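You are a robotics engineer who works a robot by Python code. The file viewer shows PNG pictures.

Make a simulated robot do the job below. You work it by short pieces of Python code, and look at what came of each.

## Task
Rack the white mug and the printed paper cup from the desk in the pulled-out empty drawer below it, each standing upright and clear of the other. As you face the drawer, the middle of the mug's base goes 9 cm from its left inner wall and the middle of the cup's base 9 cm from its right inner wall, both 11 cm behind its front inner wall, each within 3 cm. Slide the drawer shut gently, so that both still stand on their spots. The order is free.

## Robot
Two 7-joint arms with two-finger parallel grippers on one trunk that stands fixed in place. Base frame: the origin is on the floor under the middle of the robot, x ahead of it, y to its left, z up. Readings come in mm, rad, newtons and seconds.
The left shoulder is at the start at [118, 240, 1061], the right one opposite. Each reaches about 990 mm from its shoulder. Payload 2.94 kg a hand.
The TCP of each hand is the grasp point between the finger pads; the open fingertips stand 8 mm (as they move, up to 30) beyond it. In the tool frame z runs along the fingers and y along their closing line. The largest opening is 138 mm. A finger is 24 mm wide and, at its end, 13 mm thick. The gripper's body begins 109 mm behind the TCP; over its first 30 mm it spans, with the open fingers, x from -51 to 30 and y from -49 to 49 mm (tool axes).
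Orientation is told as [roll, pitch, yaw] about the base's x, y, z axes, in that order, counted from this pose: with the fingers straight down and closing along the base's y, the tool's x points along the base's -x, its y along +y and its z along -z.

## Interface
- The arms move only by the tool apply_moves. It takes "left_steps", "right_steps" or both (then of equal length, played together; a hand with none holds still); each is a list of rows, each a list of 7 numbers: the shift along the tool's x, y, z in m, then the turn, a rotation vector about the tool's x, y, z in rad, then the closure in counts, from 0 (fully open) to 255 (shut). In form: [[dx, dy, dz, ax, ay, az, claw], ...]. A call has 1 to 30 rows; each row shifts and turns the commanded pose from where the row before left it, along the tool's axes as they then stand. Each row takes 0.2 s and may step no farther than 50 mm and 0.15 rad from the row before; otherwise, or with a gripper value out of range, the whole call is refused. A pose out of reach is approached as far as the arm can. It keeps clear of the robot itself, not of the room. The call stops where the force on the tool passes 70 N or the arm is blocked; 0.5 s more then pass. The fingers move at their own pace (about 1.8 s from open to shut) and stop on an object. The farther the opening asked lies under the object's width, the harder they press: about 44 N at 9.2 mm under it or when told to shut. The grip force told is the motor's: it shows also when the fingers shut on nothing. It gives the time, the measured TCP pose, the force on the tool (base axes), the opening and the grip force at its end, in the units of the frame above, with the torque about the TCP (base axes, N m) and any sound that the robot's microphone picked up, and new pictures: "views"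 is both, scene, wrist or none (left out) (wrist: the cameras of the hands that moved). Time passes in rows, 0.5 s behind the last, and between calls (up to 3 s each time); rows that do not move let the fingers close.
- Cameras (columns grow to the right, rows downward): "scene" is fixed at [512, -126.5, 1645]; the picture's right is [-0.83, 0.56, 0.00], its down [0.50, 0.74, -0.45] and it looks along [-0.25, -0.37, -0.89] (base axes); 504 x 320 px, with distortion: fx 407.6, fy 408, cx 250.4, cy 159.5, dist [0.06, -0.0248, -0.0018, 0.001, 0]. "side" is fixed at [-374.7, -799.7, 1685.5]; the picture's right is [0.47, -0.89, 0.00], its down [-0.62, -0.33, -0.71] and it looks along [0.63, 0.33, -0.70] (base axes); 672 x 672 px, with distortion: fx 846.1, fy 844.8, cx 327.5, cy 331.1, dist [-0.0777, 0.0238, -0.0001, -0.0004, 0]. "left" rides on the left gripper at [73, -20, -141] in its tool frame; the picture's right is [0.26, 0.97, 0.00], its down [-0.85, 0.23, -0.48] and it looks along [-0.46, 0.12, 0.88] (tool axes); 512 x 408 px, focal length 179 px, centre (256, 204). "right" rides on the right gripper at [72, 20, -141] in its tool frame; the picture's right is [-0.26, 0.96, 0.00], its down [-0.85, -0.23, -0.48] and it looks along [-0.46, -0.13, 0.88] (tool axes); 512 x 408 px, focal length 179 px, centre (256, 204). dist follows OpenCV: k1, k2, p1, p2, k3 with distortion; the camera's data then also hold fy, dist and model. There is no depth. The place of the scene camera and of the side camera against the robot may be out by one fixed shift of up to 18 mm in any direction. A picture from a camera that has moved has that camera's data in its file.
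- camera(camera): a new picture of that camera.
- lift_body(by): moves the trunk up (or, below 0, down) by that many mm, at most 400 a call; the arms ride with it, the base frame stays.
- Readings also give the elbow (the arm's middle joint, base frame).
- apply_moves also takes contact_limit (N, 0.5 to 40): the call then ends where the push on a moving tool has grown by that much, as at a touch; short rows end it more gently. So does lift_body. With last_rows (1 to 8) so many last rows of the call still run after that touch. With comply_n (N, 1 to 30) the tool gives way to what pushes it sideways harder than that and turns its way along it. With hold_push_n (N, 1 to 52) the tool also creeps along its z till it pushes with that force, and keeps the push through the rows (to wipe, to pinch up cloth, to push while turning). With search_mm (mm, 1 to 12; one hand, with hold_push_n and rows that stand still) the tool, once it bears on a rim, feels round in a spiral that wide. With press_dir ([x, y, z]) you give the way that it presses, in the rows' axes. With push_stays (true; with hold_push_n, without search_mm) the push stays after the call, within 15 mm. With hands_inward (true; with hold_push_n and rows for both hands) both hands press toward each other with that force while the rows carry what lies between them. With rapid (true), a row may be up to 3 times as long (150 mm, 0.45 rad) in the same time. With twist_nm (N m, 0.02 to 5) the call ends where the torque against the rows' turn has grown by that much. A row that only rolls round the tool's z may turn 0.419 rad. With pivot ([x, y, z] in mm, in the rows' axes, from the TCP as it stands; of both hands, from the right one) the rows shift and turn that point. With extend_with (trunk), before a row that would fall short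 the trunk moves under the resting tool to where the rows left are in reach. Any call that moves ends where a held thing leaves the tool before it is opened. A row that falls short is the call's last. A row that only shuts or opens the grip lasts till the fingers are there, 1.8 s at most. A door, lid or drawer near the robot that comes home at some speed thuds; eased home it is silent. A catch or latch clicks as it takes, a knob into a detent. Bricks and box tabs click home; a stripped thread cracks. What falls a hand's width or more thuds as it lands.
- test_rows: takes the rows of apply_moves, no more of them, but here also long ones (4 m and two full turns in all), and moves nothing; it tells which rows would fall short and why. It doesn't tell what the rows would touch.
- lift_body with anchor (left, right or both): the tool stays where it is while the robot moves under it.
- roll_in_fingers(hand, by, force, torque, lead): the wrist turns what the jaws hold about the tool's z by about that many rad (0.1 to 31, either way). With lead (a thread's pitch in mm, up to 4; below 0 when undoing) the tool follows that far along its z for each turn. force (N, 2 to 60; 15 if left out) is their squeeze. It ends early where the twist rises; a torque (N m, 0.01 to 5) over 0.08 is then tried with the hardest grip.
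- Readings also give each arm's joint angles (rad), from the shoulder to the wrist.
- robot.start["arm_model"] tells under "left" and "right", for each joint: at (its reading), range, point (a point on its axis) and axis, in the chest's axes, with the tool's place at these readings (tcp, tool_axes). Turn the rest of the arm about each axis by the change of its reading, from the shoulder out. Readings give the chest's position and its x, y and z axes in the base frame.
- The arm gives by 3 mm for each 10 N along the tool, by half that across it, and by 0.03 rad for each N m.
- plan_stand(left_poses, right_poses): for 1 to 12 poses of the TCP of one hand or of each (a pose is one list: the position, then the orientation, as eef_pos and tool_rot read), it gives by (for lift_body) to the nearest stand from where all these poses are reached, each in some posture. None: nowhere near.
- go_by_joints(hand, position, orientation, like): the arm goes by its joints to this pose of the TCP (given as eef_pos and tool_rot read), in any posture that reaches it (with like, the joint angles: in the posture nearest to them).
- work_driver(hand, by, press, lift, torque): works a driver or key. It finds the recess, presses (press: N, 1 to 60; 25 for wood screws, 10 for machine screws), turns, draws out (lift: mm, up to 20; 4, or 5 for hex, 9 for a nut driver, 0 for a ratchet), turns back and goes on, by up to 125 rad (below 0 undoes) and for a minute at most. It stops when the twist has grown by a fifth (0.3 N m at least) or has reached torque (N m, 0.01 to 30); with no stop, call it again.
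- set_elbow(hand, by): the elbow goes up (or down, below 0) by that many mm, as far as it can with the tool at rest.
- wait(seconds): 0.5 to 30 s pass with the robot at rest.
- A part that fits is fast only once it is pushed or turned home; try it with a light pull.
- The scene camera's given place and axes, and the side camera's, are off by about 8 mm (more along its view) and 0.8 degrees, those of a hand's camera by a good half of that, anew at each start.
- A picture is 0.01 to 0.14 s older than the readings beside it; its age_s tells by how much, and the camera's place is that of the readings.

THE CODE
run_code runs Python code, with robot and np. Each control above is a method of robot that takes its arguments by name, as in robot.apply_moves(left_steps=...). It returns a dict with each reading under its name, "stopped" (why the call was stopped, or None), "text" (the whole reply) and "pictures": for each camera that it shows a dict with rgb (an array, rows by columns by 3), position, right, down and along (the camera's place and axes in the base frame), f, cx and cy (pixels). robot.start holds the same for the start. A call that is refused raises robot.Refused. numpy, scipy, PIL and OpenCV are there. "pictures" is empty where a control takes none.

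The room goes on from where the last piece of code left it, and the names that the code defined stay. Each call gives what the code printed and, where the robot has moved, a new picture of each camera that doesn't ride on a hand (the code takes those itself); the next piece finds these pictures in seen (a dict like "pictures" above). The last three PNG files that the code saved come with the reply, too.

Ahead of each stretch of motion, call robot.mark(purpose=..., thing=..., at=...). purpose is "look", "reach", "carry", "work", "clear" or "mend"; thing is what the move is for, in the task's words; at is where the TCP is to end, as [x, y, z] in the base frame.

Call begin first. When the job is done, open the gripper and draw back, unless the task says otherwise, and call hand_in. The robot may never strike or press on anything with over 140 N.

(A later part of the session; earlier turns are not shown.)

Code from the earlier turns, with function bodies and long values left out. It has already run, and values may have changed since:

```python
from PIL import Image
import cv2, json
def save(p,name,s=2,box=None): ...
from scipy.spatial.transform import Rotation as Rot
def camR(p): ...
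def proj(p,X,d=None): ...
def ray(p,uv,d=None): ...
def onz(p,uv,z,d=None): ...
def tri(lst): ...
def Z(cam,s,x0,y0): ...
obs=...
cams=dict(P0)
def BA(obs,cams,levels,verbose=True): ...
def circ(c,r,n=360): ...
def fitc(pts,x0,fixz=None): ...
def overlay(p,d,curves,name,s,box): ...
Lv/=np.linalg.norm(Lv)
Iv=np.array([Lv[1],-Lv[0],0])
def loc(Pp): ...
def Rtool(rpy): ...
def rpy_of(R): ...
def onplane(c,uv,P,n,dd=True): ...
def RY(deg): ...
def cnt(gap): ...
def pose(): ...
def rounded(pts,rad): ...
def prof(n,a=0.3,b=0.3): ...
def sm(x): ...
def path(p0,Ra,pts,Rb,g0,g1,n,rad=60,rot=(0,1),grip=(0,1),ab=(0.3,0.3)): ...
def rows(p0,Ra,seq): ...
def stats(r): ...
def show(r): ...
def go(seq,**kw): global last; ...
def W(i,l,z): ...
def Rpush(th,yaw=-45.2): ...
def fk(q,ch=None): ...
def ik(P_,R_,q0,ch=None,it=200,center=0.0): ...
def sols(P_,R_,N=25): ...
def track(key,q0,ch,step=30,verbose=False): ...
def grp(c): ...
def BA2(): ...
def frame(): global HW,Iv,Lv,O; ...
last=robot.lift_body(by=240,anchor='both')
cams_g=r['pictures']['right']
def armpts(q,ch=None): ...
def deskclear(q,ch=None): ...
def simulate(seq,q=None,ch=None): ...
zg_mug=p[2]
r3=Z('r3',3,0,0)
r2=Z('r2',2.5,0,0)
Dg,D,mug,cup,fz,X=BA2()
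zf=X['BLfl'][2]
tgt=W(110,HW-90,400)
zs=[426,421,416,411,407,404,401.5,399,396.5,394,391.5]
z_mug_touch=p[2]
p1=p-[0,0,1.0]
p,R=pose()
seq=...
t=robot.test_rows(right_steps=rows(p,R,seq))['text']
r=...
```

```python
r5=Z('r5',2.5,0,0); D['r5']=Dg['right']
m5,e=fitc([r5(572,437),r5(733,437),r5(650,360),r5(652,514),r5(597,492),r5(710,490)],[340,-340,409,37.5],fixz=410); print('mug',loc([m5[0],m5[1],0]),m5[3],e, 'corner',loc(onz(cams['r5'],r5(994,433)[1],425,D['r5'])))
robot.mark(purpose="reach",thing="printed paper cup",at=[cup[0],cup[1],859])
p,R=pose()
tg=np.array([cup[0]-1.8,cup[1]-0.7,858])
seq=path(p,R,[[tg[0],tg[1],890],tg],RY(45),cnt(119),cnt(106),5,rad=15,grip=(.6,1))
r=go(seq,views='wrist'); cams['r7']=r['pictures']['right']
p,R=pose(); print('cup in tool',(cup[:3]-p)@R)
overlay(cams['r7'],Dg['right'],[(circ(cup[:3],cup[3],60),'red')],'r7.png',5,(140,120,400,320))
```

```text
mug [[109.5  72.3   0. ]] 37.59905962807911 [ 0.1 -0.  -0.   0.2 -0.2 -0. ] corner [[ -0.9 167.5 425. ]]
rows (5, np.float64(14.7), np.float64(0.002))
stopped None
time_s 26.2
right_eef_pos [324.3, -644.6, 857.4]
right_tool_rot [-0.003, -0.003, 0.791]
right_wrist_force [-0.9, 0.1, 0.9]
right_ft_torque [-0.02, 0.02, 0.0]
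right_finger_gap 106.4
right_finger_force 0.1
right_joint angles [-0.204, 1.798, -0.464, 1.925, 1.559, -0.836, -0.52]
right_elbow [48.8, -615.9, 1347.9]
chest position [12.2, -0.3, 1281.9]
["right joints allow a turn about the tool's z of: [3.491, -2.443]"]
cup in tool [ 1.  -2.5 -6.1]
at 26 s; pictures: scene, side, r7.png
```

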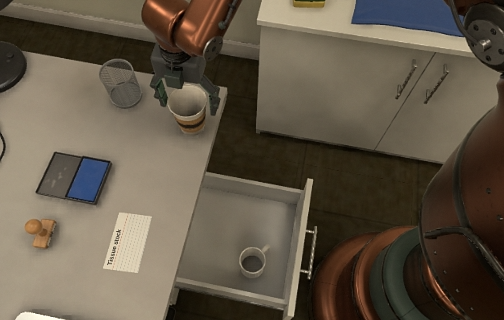

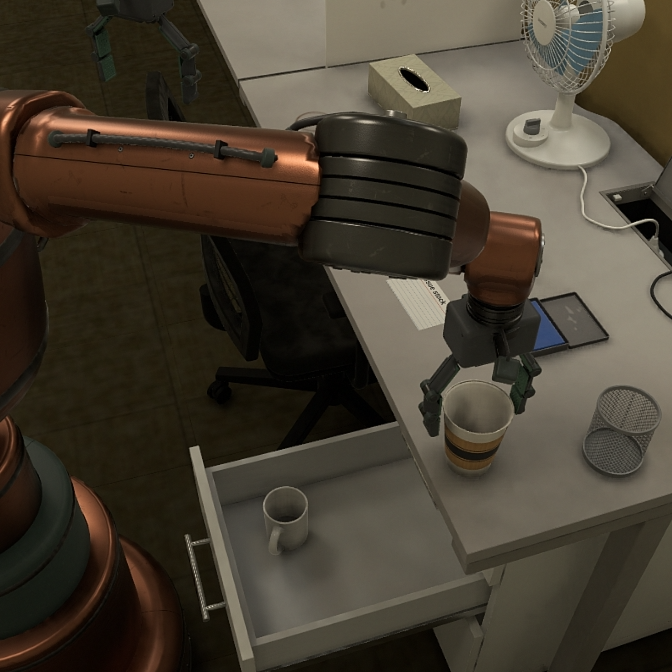

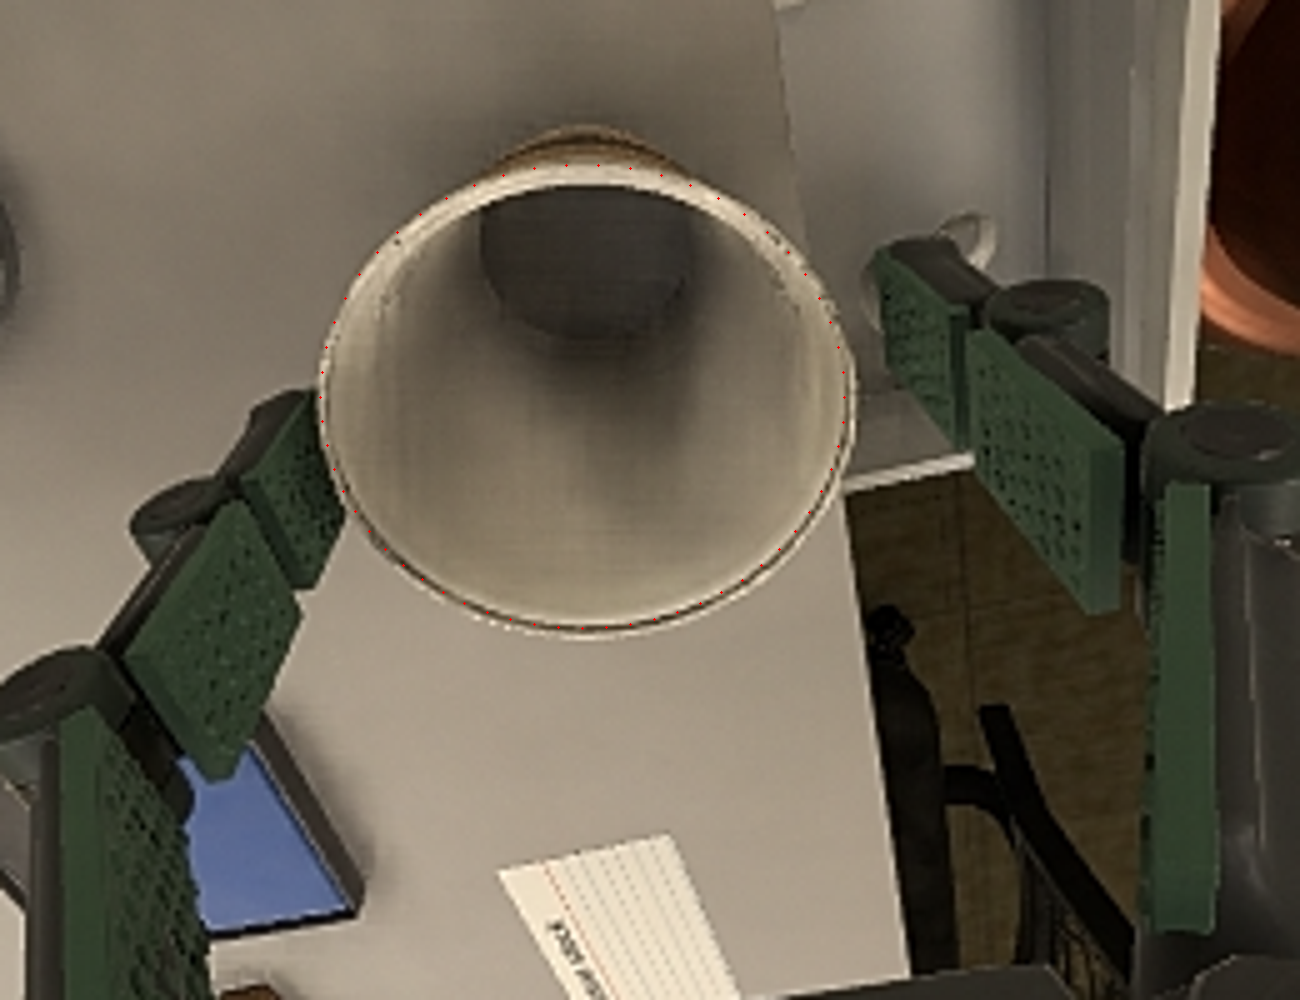

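```python
p,R=pose()
tg=p+R@[0.5,-2.0,0]
r=go([(tg,R,cnt(96)),(tg,R,cnt(90)),(tg,R,cnt(85)),(tg,R,cnt(85))],views='wrist'); cams['r8']=r['pictures']['right']
overlay(cams['r8'],Dg['right'],[(circ(cup[:3],cup[3],60),'red')],'r8.png',5,(140,120,400,320))
```

```text
rows (4, np.float64(2.1), np.float64(0.0))
stopped stopped in row 4 (right hand): the held thing left the tool; the commanded pose is now the measured one
time_s 28.2
right_eef_pos [324.9, -646.7, 858.3]
right_tool_rot [-0.003, -0.003, 0.791]
right_wrist_force [0.7, 0.9, 0.0]
right_ft_torque [-0.02, 0.02, 0.01]
right_finger_gap 85.4
right_finger_force 1.1
right_joint angles [-0.202, 1.794, -0.464, 1.916, 1.566, -0.841, -0.532]
right_elbow [45.8, -617.5, 1345.7]
chest position [12.2, -0.2, 1281.8]
["right joints allow a turn about the tool's z of: [3.491, -2.443]", 'stopped in row 4 (right hand): the held thing left the tool; the commanded pose is now the measured one']
at 28 s; pictures: scene, side, r8.png
```

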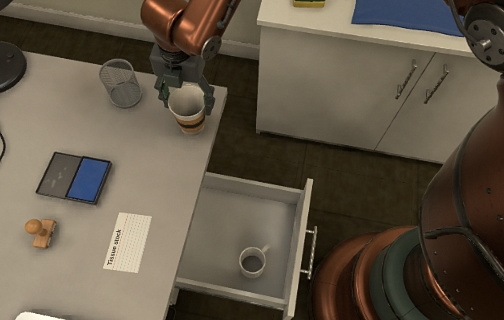

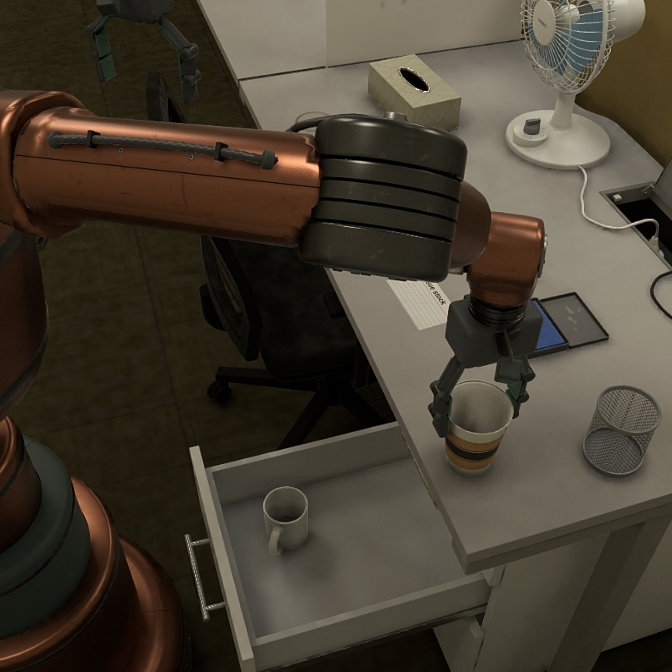

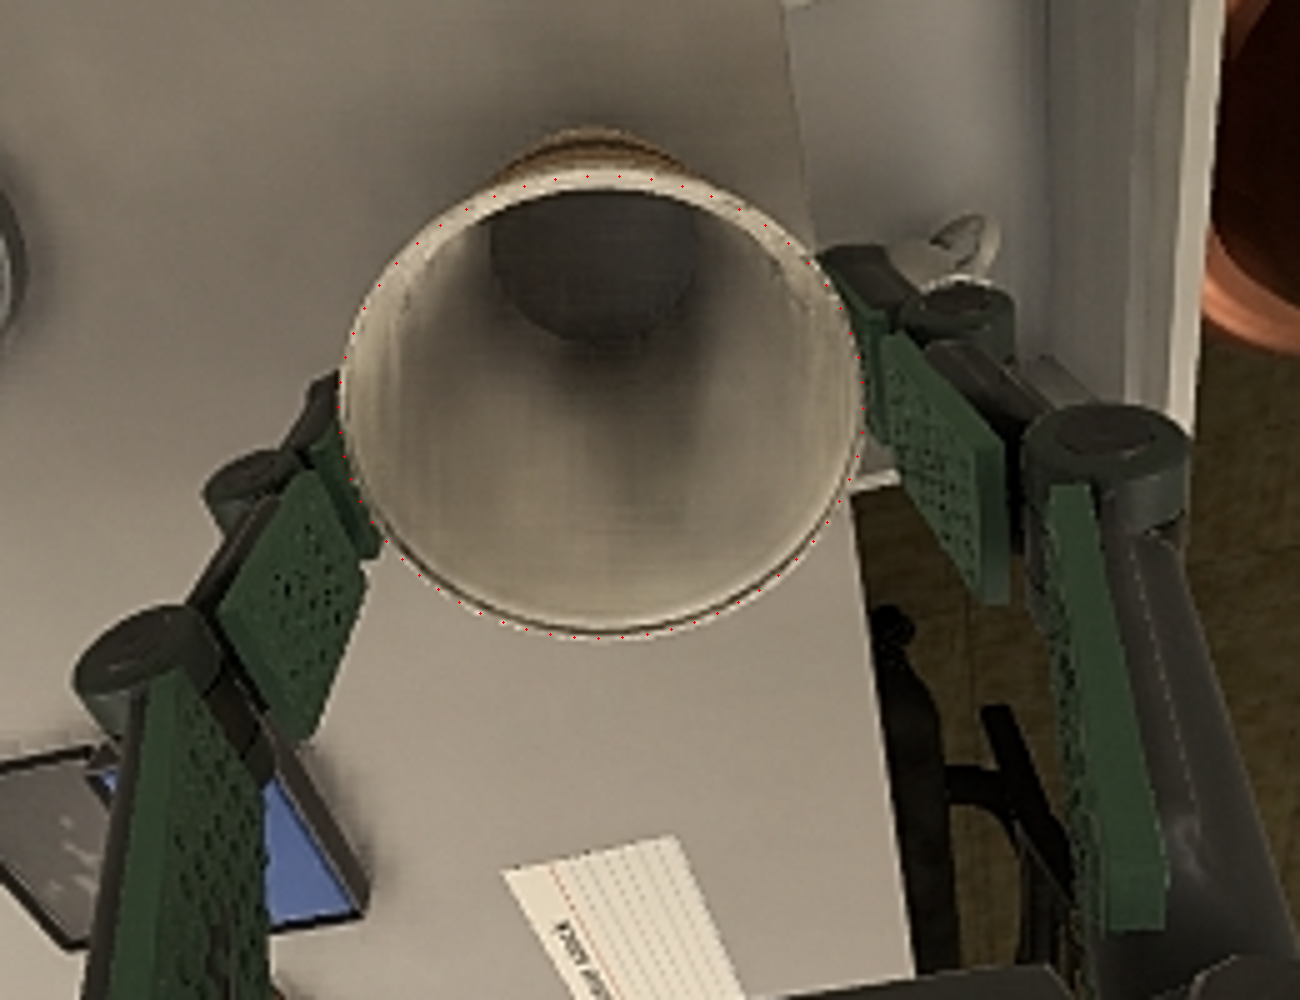

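```python
rr=robot.camera(camera='right'); cams['r9']=rr['pictures']['right']; print({k:v for k,v in rr.items() if k!='pictures'})
def topview(c,z,ctr,half=60,res=8):
    g=np.arange(-half,half,1/res); I_,L_=np.meshgrid(-g,g)
    Pp=np.array([ctr[0],ctr[1],z])+I_.reshape(-1,1)*Iv+L_.reshape(-1,1)*Lv
    uv=(proj(cams[c],Pp,Dg[grp(c)])-0.5).astype(np.float32).reshape(len(g),len(g),2)
    im=cv2.remap(np.asarray(cams[c]['rgb']).astype(np.uint8),uv[...,0],uv[...,1],cv2.INTER_CUBIC)
    for t in np.linspace(0,2*np.pi,49): cv2.circle(im,(int((half+44*np.cos(t))*res),int((half+44*np.sin(t))*res)),1,(255,0,0),-1)
    return im
Image.fromarray(np.hstack([topview(c,cup[2],cup,55,7) for c in ('r7','r9')])).save('tv.png')
```

```text
{'stopped': None, 'text': 'taken', 'taken': ''}
at 28 s; pictures: tv.png
```

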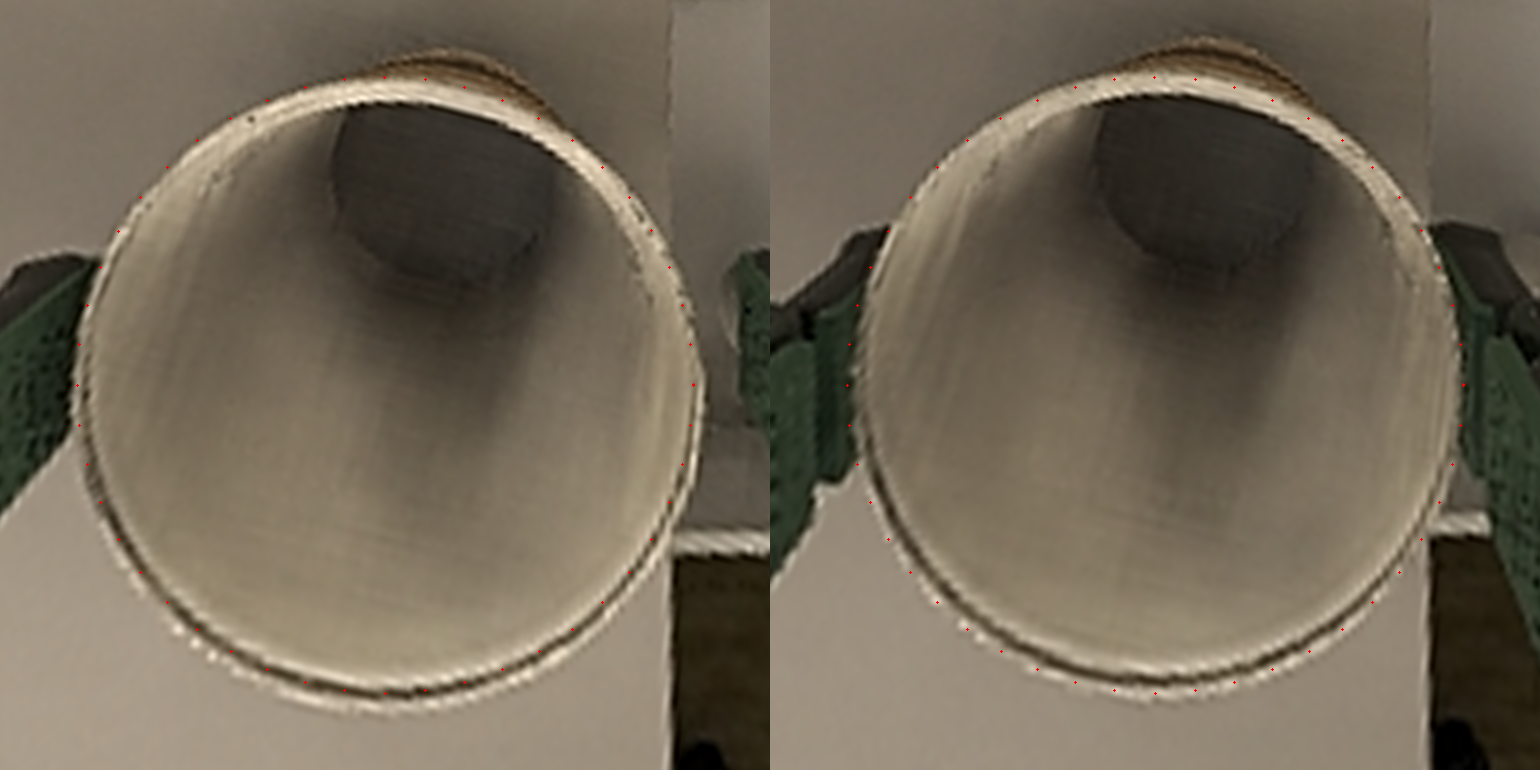

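```python
p,R=pose()
r=go([(p,R,104),(p,R,104)],views='wrist'); cams['r10']=r['pictures']['right']
Image.fromarray(np.hstack([topview(c,cup[2],cup,55,7) for c in ('r9','r10')])).save('tv.png')
p,R=pose()
zt=p[2]-(zg_mug-z_mug_touch); print('expected touch',zt)
seq=path(p,R,[[p[0],p[1],900],W(130,-110,900),W(110,-(HW-90),720),W(110,-(HW-90),zt+20)],RY(45),104,104,23,rad=[35,70,80],ab=(.28,.32))
simulate(seq); print(stats(rows(p,R,seq)),robot.test_rows(right_steps=rows(p,R,seq))['text'])
```

```text
rows (2, np.float64(0.0), np.float64(0.0))
stopped None
time_s 28.9
right_eef_pos [325.2, -647.0, 858.4]
right_tool_rot [-0.003, -0.003, 0.791]
right_wrist_force [-0.2, -0.1, 1.8]
right_ft_torque [-0.03, -0.01, -0.03]
right_finger_gap 82.0
right_finger_force 2.3
right_joint angles [-0.201, 1.792, -0.464, 1.915, 1.567, -0.843, -0.534]
right_elbow [51.5, -618.9, 1342.5]
chest position [12.1, -0.2, 1281.9]
["right joints allow a turn about the tool's z of: [3.491, -2.443]"]
expected touch 419.8
clear [189, 198, 214, 228, 229, 231, 236, 235, 216, 187, 158, 131, 108, 91, 80, 79, 79, 81, 89, 89, 89, 89, 89] q [-0.01, 0.74, -0.98, 1.23, 0.6, -0.65, -0.17] err 0.0
(23, np.float64(39.3), np.float64(0.001)) every row is in reach
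at 29 s; pictures: scene, side, tv.png
```

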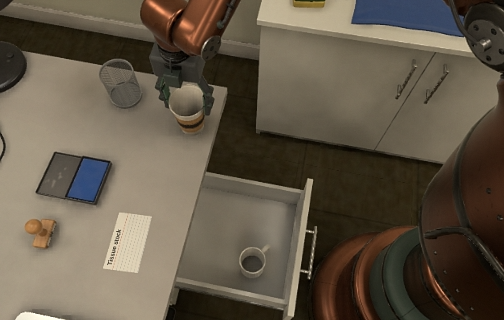

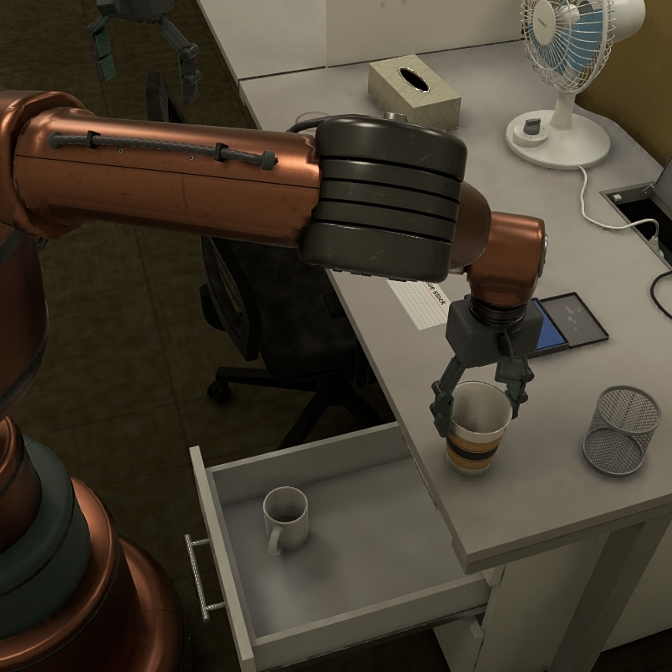

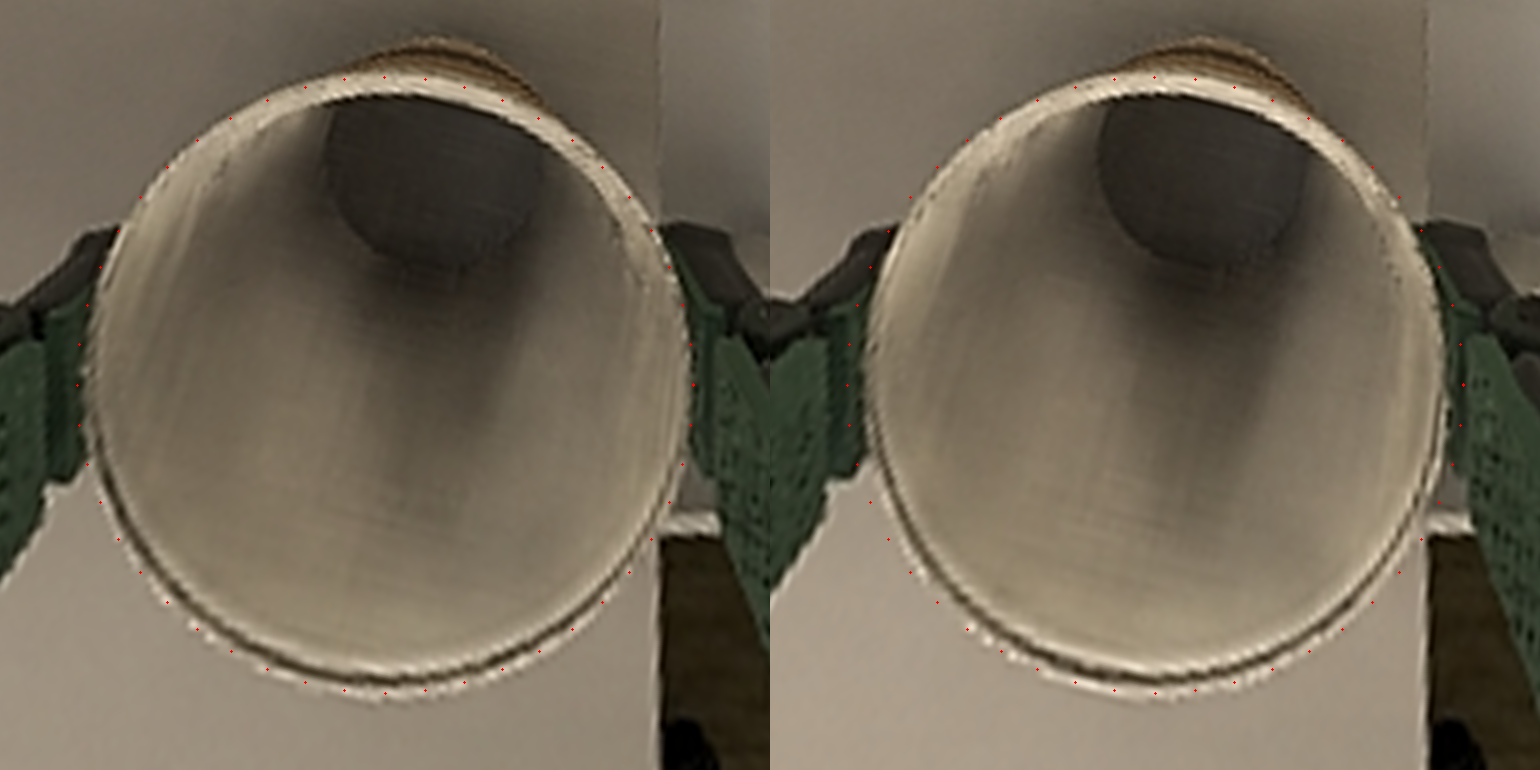

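```python
cupspot=W(110,-(HW-90),zt)
robot.mark(purpose="carry",thing="printed paper cup",at=cupspot.tolist())
p,R=pose(); zg_cup=p[2]
cmd=p+[0,0,30]
r=go(path(p,R,[cmd],R,104,104,4,ab=(.5,.4)),views='wrist'); cams['r11']=r['pictures']['right']
p,R=pose()
Image.fromarray(np.hstack([topview('r10',cup[2],cup,55,7),topview('r11',cup[2]+p[2]-zg_cup,cup,55,7)])).save('tv.png')
```

```text
rows (4, np.float64(11.9), np.float64(0.0))
stopped None
time_s 30.3
right_eef_pos [325.7, -647.8, 888.2]
right_tool_rot [-0.003, -0.003, 0.79]
right_wrist_force [-0.3, -0.4, -0.4]
right_ft_torque [0.01, 0.01, 0.03]
right_finger_gap 82.0
right_finger_force 2.4
right_joint angles [-0.227, 1.908, -0.452, 1.948, 1.677, -0.794, -0.562]
right_elbow [57.8, -609.6, 1383.9]
chest position [12.2, -0.4, 1281.8]
["right joints allow a turn about the tool's z of: [3.491, -2.443]"]
at 30 s; pictures: scene, side, tv.png
```

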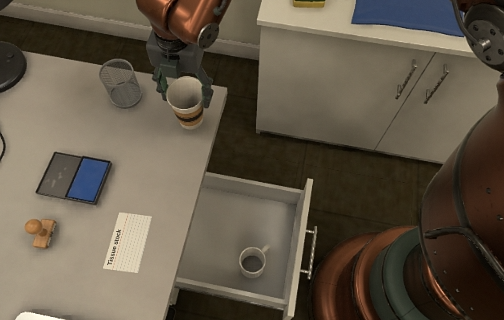

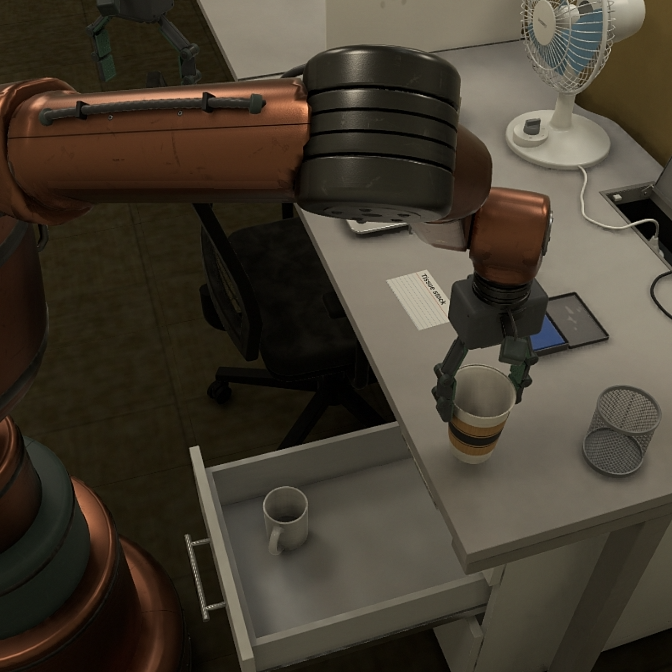

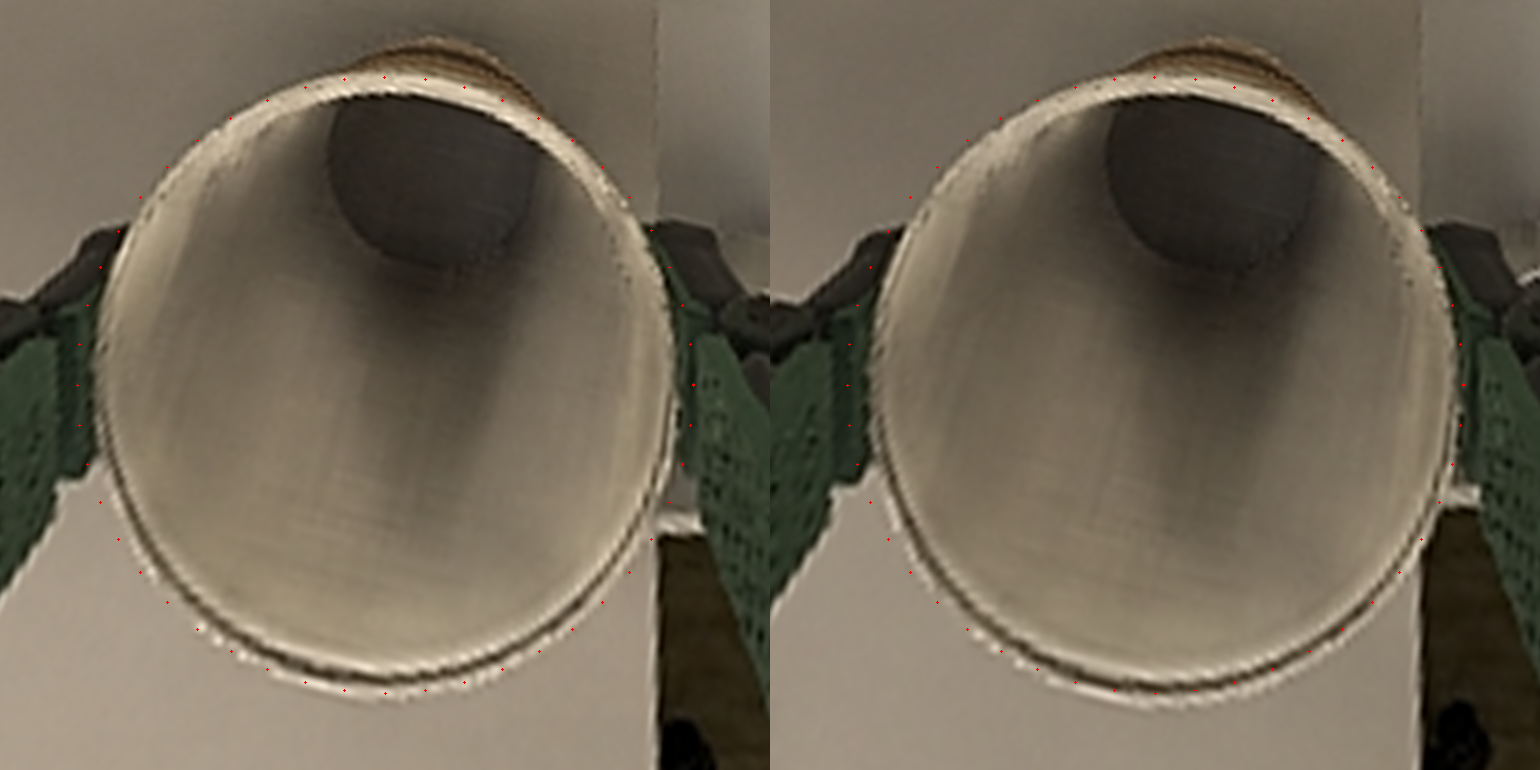

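```python
robot.mark(purpose="carry",thing="printed paper cup",at=cupspot.tolist())
p,R=pose()
seq=path(p,R,[W(130,-110,897),W(110,-75,720),W(110,-75,zt+16)],RY(45),104,104,23,rad=[75,80],ab=(.25,.32))
t=robot.test_rows(right_steps=rows(p,R,seq))['text']; print(t)
if t.startswith('every'):
    r=go(seq,views='wrist'); cams['r12']=r['pictures']['right']; p,R=pose(); print(loc(p))
    save(cams['r12'],'r12.png',3)
    Image.fromarray(np.hstack([topview('r10',cup[2],[325.2,-647],55,7),topview('r12',cup[2]+p[2]-zg_cup,p,55,7)])).save('tv.png')
```

```text
every row is in reach
rows (23, np.float64(36.9), np.float64(0.0))
stopped None
time_s 35.2
right_eef_pos [235.5, -444.3, 435.6]
right_tool_rot [0.002, -0.004, 0.79]
right_wrist_force [0.1, 0.0, 0.4]
right_ft_torque [-0.01, 0.04, 0.02]
right_finger_gap 82.0
right_finger_force 1.6
right_joint angles [0.009, 0.759, -1.033, 1.223, 0.609, -0.616, -0.138]
right_elbow [42.3, -488.3, 991.0]
chest position [12.2, -0.1, 1281.9]
["right joints allow a turn about the tool's z of: [4.363, -5.585]"]
[[109.7 -76.5 435.6]]
at 35 s; pictures: scene, side, r12.png, tv.png
```

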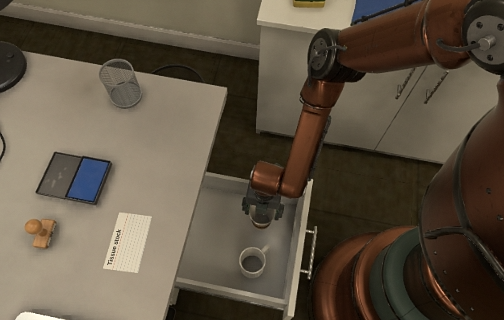

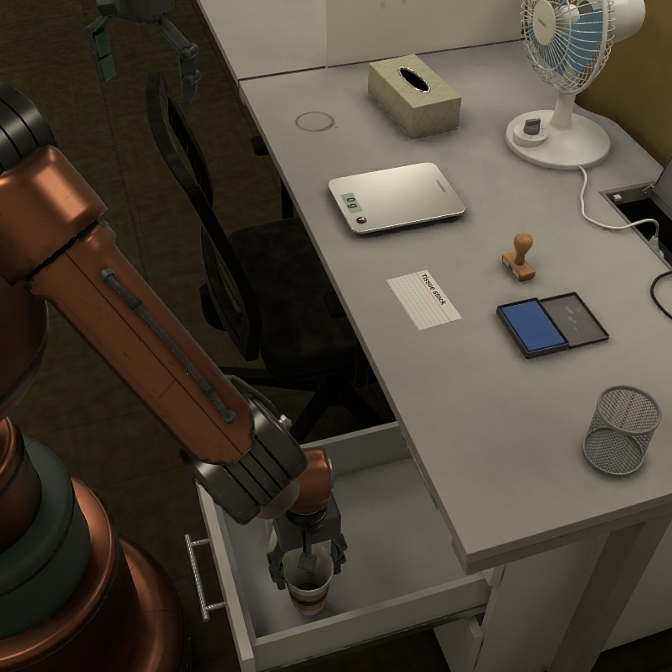

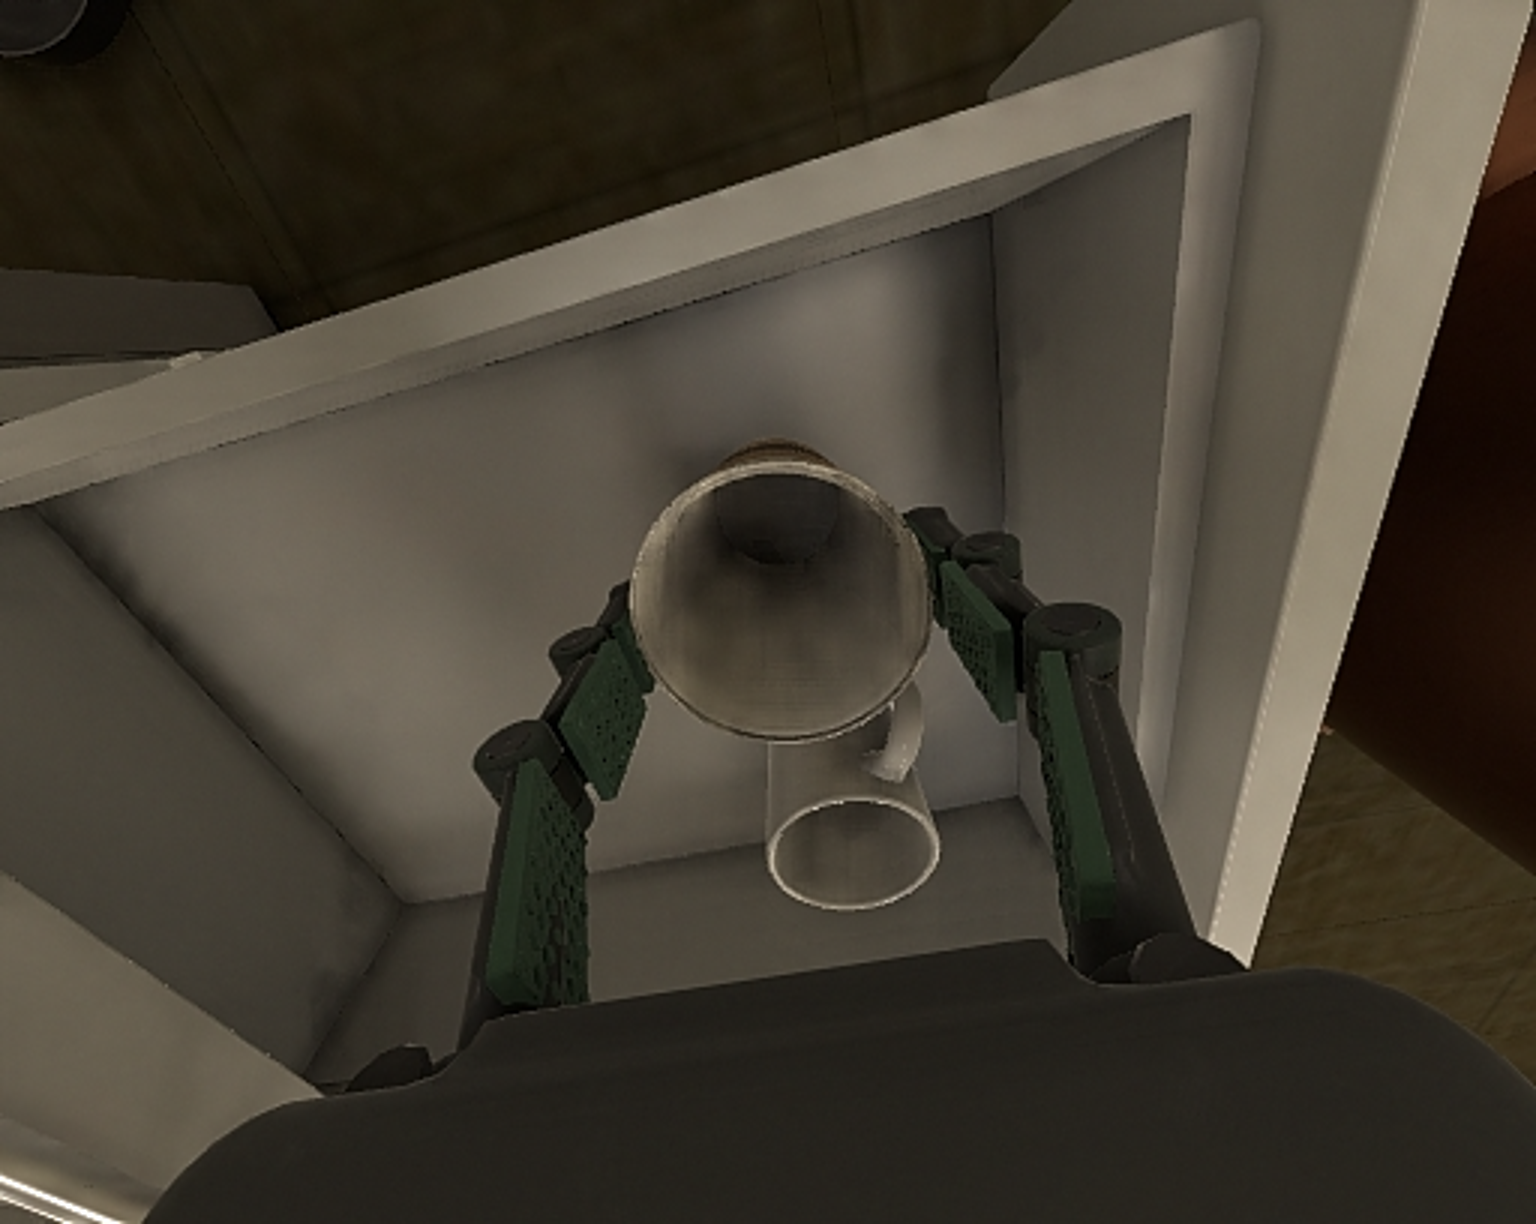

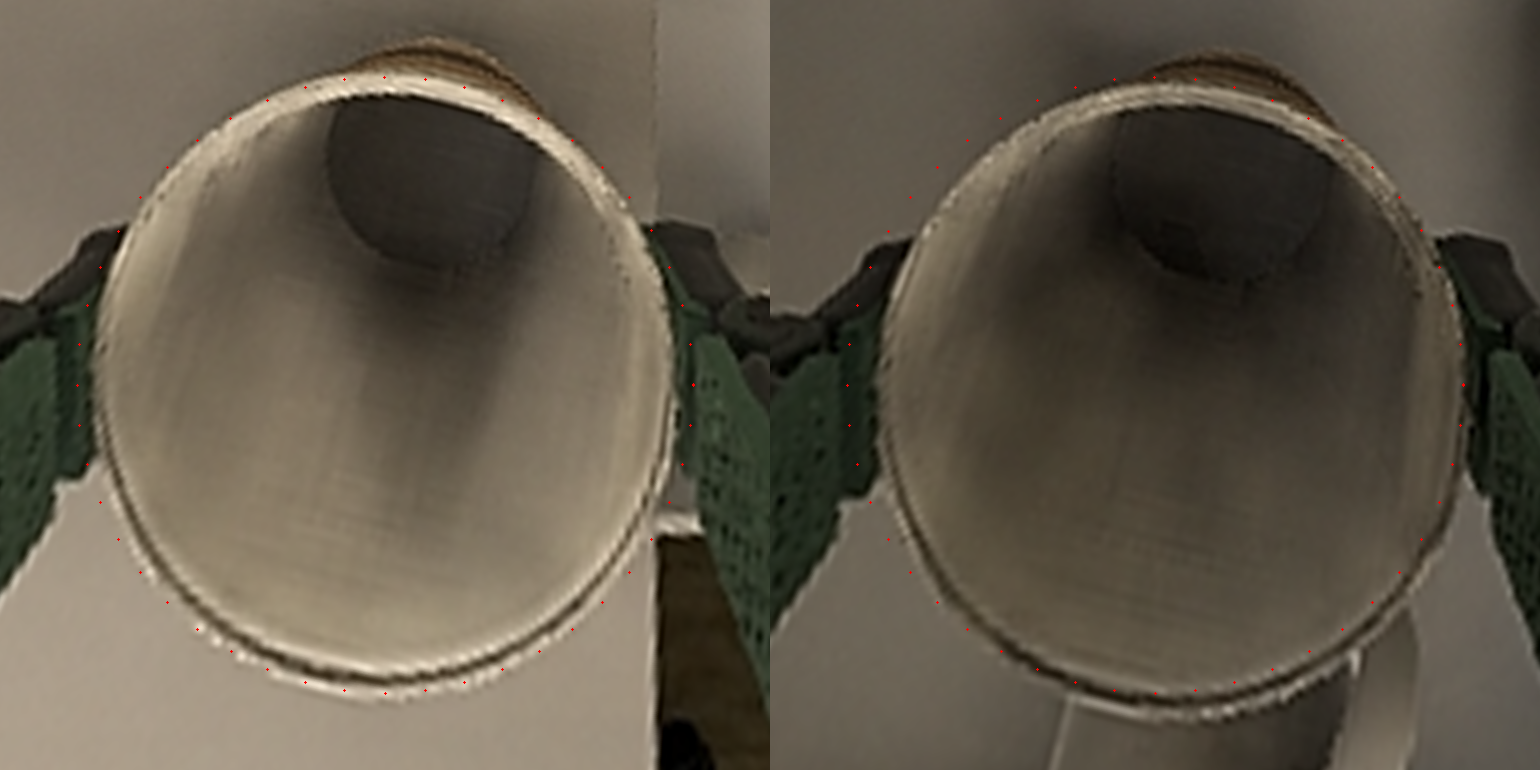

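```python
r12=Z('r12',3,0,0)
print('corners',loc(onz(cams['r12'],r12(1190,115)[1],425,Dg['right'])),loc(onz(cams['r12'],r12(991,211)[1],314,Dg['right'])),loc(onz(cams['r12'],r12(1019,796)[1],314,Dg['right'])))
robot.mark(purpose="carry",thing="printed paper cup",at=cupspot.tolist())
p,R=pose()
seq=[(np.r_[p[:2],z],R,104) for z in [433,429.5,426,423.5,421.5,420,418.8,418]]
r=go(seq,contact_limit=2.0,views='wrist'); cams['r13']=r['pictures']['right']; print(loc(pose()[0]))
a=[Image.fromarray(np.asarray(cams[c]['rgb']).astype(np.uint8)).crop((190,120,330,270)).resize((700,750),Image.BICUBIC) for c in ('r12','r13')]
Image.fromarray(np.hstack(a)).save('tv.png')
s=robot.camera(camera='side')['pictures']['side']; save(s,'s.png',8,(250,520,370,640))
```

```text
corners [[  -3.2 -163.   425. ]] [[  -2.  -163.9  314. ]] [[ -1.1 164.5 314. ]]
rows (8, np.float64(3.5), np.float64(0.0))
stopped stopped in row 8 (right hand): the force on the tool changed by as much as was asked; the commanded pose now lies on the row's line, as far along as the tool got
time_s 37.6
right_eef_pos [237.5, -442.5, 419.5]
right_tool_rot [0.0, -0.002, 0.79]
right_wrist_force [0.8, 1.3, -0.9]
right_ft_torque [0.0, -0.02, -0.02]
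right_finger_gap 82.0
right_finger_force 1.0
right_joint angles [0.035, 0.712, -1.049, 1.129, 0.635, -0.579, -0.173]
right_elbow [52.0, -471.7, 977.6]
chest position [12.2, -0.2, 1281.8]
["right joints allow a turn about the tool's z of: [5.061, -5.411]", "stopped in row 8 (right hand): the force on the tool changed by as much as was asked; the commanded pose now lies on the row's line, as far along as the tool got"]
[[109.8 -73.9 419.5]]
at 38 s; pictures: scene, side, tv.png, s.png
```

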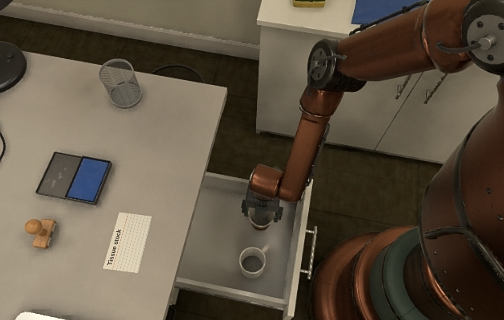

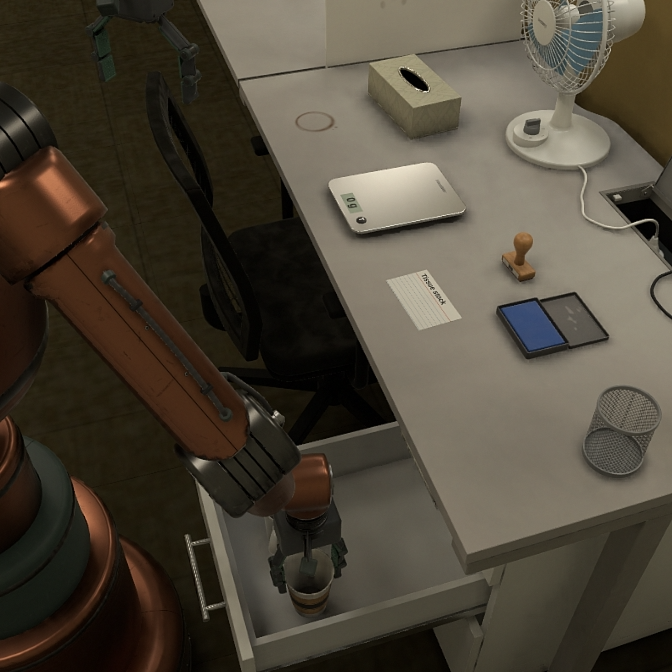

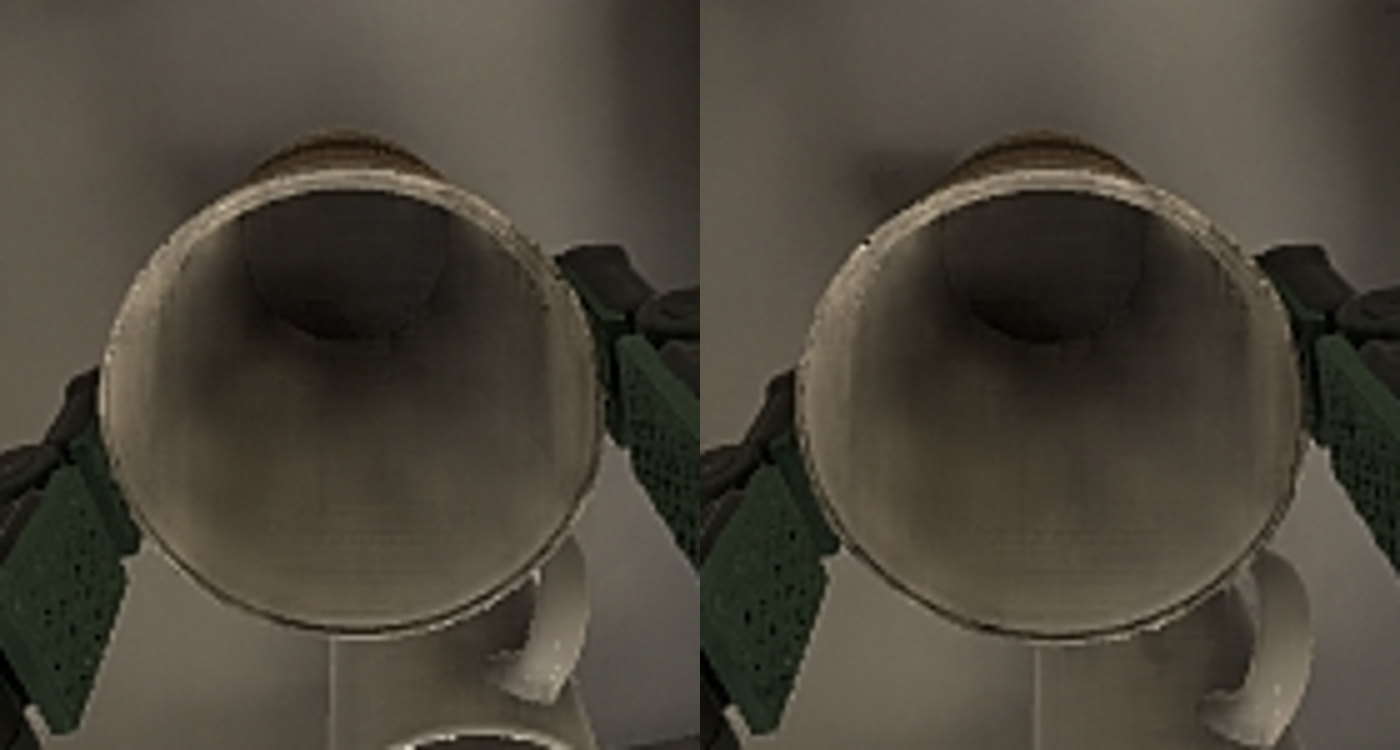

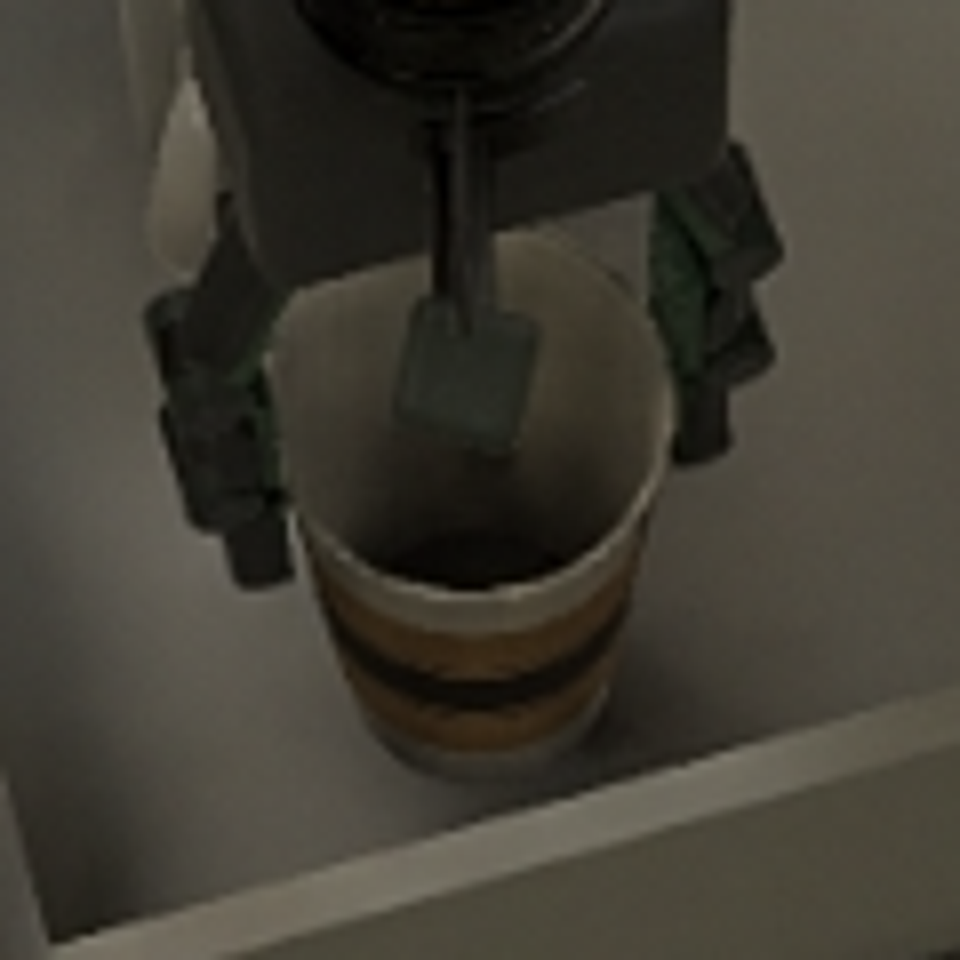

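```python
p,R=pose()
robot.mark(purpose="clear",thing="printed paper cup",at=[p[0],p[1],500])
seq=[(p,R,cnt(92)),(p,R,cnt(112))]+path(p,R,[[p[0],p[1],500]],R,cnt(112),cnt(112),5,ab=(.5,.3))
r=go(seq,views='wrist'); cams['r14']=r['pictures']['right']; save(cams['r14'],'r14.png',3)
def Rp(th,yaw): return Rot.from_rotvec(-np.radians(th)*Lv).as_matrix()@RY(yaw)
def tcp_for(i,l,z,R_): return W(i,l,z)-R_[:,2]*30
q=np.array(last['right_joint angles'])
for dz in (0,-100):
    a=0.0346+0.171*(-dz/240); ch=(np.array([12.2+61*(-dz/240),0,1282+dz]),Rot.from_rotvec([0,a,0]).as_matrix())
    for yaw in (45,-45):
        print('dz',dz,'yaw',yaw)
        key=[('over',tcp_for(-65,-40,520,Rp(25,yaw)),Rp(25,yaw))]+[('p%d'%i,tcp_for(i,-40,420,Rp(th,yaw)),Rp(th,yaw)) for i,th in [(-65,25),(60,32),(200,39),(365,45)]]
        print(track(key,q,ch,verbose=True))
        if dz==0: print(robot.test_rows(right_steps=rows(*pose(),[(a_,b_,255) for _,a_,b_ in key]))['text'])
```

```text
rows (7, np.float64(24.7), np.float64(0.0))
stopped None
time_s 40.4
right_eef_pos [238.5, -443.2, 498.6]
right_tool_rot [0.0, -0.002, 0.79]
right_wrist_force [0.4, 0.3, 1.0]
right_ft_torque [0.02, -0.01, 0.03]
right_finger_gap 111.6
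right_finger_force 0.1
right_joint angles [-0.054, 0.902, -0.979, 1.51, 0.569, -0.745, -0.052]
right_elbow [21.9, -528.3, 1031.1]
chest position [12.2, -0.1, 1281.8]
["right joints allow a turn about the tool's z of: [4.189, -5.411]"]
dz 0 yaw 45
over [-0.43, 0.6, -1.04, 1.67, -0.59, -1.11, 0.55] [-124.4 -427.6  988.3]
p-65 [-0.3, 0.46, -1.1, 1.23, -0.65, -0.91, 0.75] [ -81.5 -386.3  949.9]
p60 [-0.18, 0.52, -1.06, 1.12, -0.65, -0.85, 0.79] [ -33.4 -409.6  948.1]
p200 [-0.01, 0.53, -1.03, 0.84, -0.7, -0.69, 0.9] [  31.5 -414.6  944.4]
p365 [0.38, 0.44, -2.21, 0.17, -0.17, -0.39, 1.65] [ 149.8 -379.3  948.2]
[('over', 0, np.float64(0.72), 1), ('p-65', 0, np.float64(0.76), 1), ('p60', 0, np.float64(0.88), 2), ('p200', 0, np.float64(0.81), 4), ('p365', 13, np.float64(0.14), 4)]
right hand would fall short: row 5 (row 5: joint 4 at its end (1 is at the shoulder); short by 20.0 mm and 0.017 rad; another posture of the arm reaches the last pose; with extend_with the robot looks for a place from which the rows are in reach)
dz 0 yaw -45
over [-0.72, 0.18, -0.52, 1.63, -0.76, -0.82, 1.6] [-215.3 -276.8  993.7]
p-65 [-0.53, 0.16, -0.54, 1.18, -0.92, -0.65, 1.93] [-151.9 -281.9  952.8]
p60 [-0.37, 0.22, -0.45, 1.06, -0.95, -0.6, 1.99] [ -97.7 -313.3  933.7]
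p200 [-0.16, 0.27, -0.33, 0.78, -1.13, -0.46, 2.17] [ -12.7 -339.8  919.7]
p365 [0.21, 0.4, -0.52, 0.26, -1.38, -0.32, 2.73] [ 131.1 -376.3  941.4]
[('over', 0, np.float64(0.43), 1), ('p-65', 0, np.float64(0.48), 1), ('p60', 0, np.float64(0.58), 2), ('p200', 0, np.float64(0.64), 2), ('p365', 25, np.float64(0.22), 4)]
right hand would fall short: row 5 (row 5: joint 7 at its end (1 is at the shoulder); short by 25.0 mm and 0.017 rad; another posture of the arm reaches the last pose; with extend_with the robot looks for a place from which the rows are in reach)
dz -100 yaw 45
over [-0.47, 0.73, -1.07, 2.03, -0.61, -1.31, 0.51] [-124.5 -469.   933. ]
p-65 [-0.36, 0.64, -1.11, 1.68, -0.61, -1.14, 0.65] [ -95.2 -442.2  894.9]
p60 [-0.25, 0.72, -1.04, 1.61, -0.57, -1.08, 0.67] [ -49.4 -473.4  897.9]
p200 [-0.11, 0.78, -0.97, 1.43, -0.54, -0.95, 0.69] [   3.7 -492.9  899.7]
p365 [0.09, 0.77, -0.93, 1.05, -0.54, -0.69, 0.75] [  79.3 -491.1  893.7]
[('over', 0, np.float64(0.48), 4), ('p-65', 0, np.float64(0.57), 4), ('p60', 0, np.float64(0.82), 1), ('p200', 0, np.float64(0.93), 1), ('p365', 0, np.float64(1.01), 4)]
dz -100 yaw -45
over [-0.8, 0.32, -0.63, 2.0, -0.72, -1.02, 1.57] [-234.9 -319.7  945. ]
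p-65 [-0.63, 0.33, -0.67, 1.64, -0.77, -0.89, 1.82] [-186.5 -333.5  902.1]
p60 [-0.49, 0.4, -0.57, 1.57, -0.72, -0.85, 1.82] [-138.3 -369.4  880.3]
p200 [-0.32, 0.43, -0.43, 1.39, -0.7, -0.74, 1.8] [ -75.9 -389.9  857.6]
p365 [-0.06, 0.44, -0.25, 1.01, -0.75, -0.5, 1.8] [  28.7 -401.   837.9]
[('over', 0, np.float64(0.36), 1), ('p-65', 0, np.float64(0.4), 1), ('p60', 0, np.float64(0.55), 1), ('p200', 0, np.float64(0.69), 1), ('p365', 0, np.float64(0.84), 2)]
at 40 s; pictures: scene, side, r14.png
```

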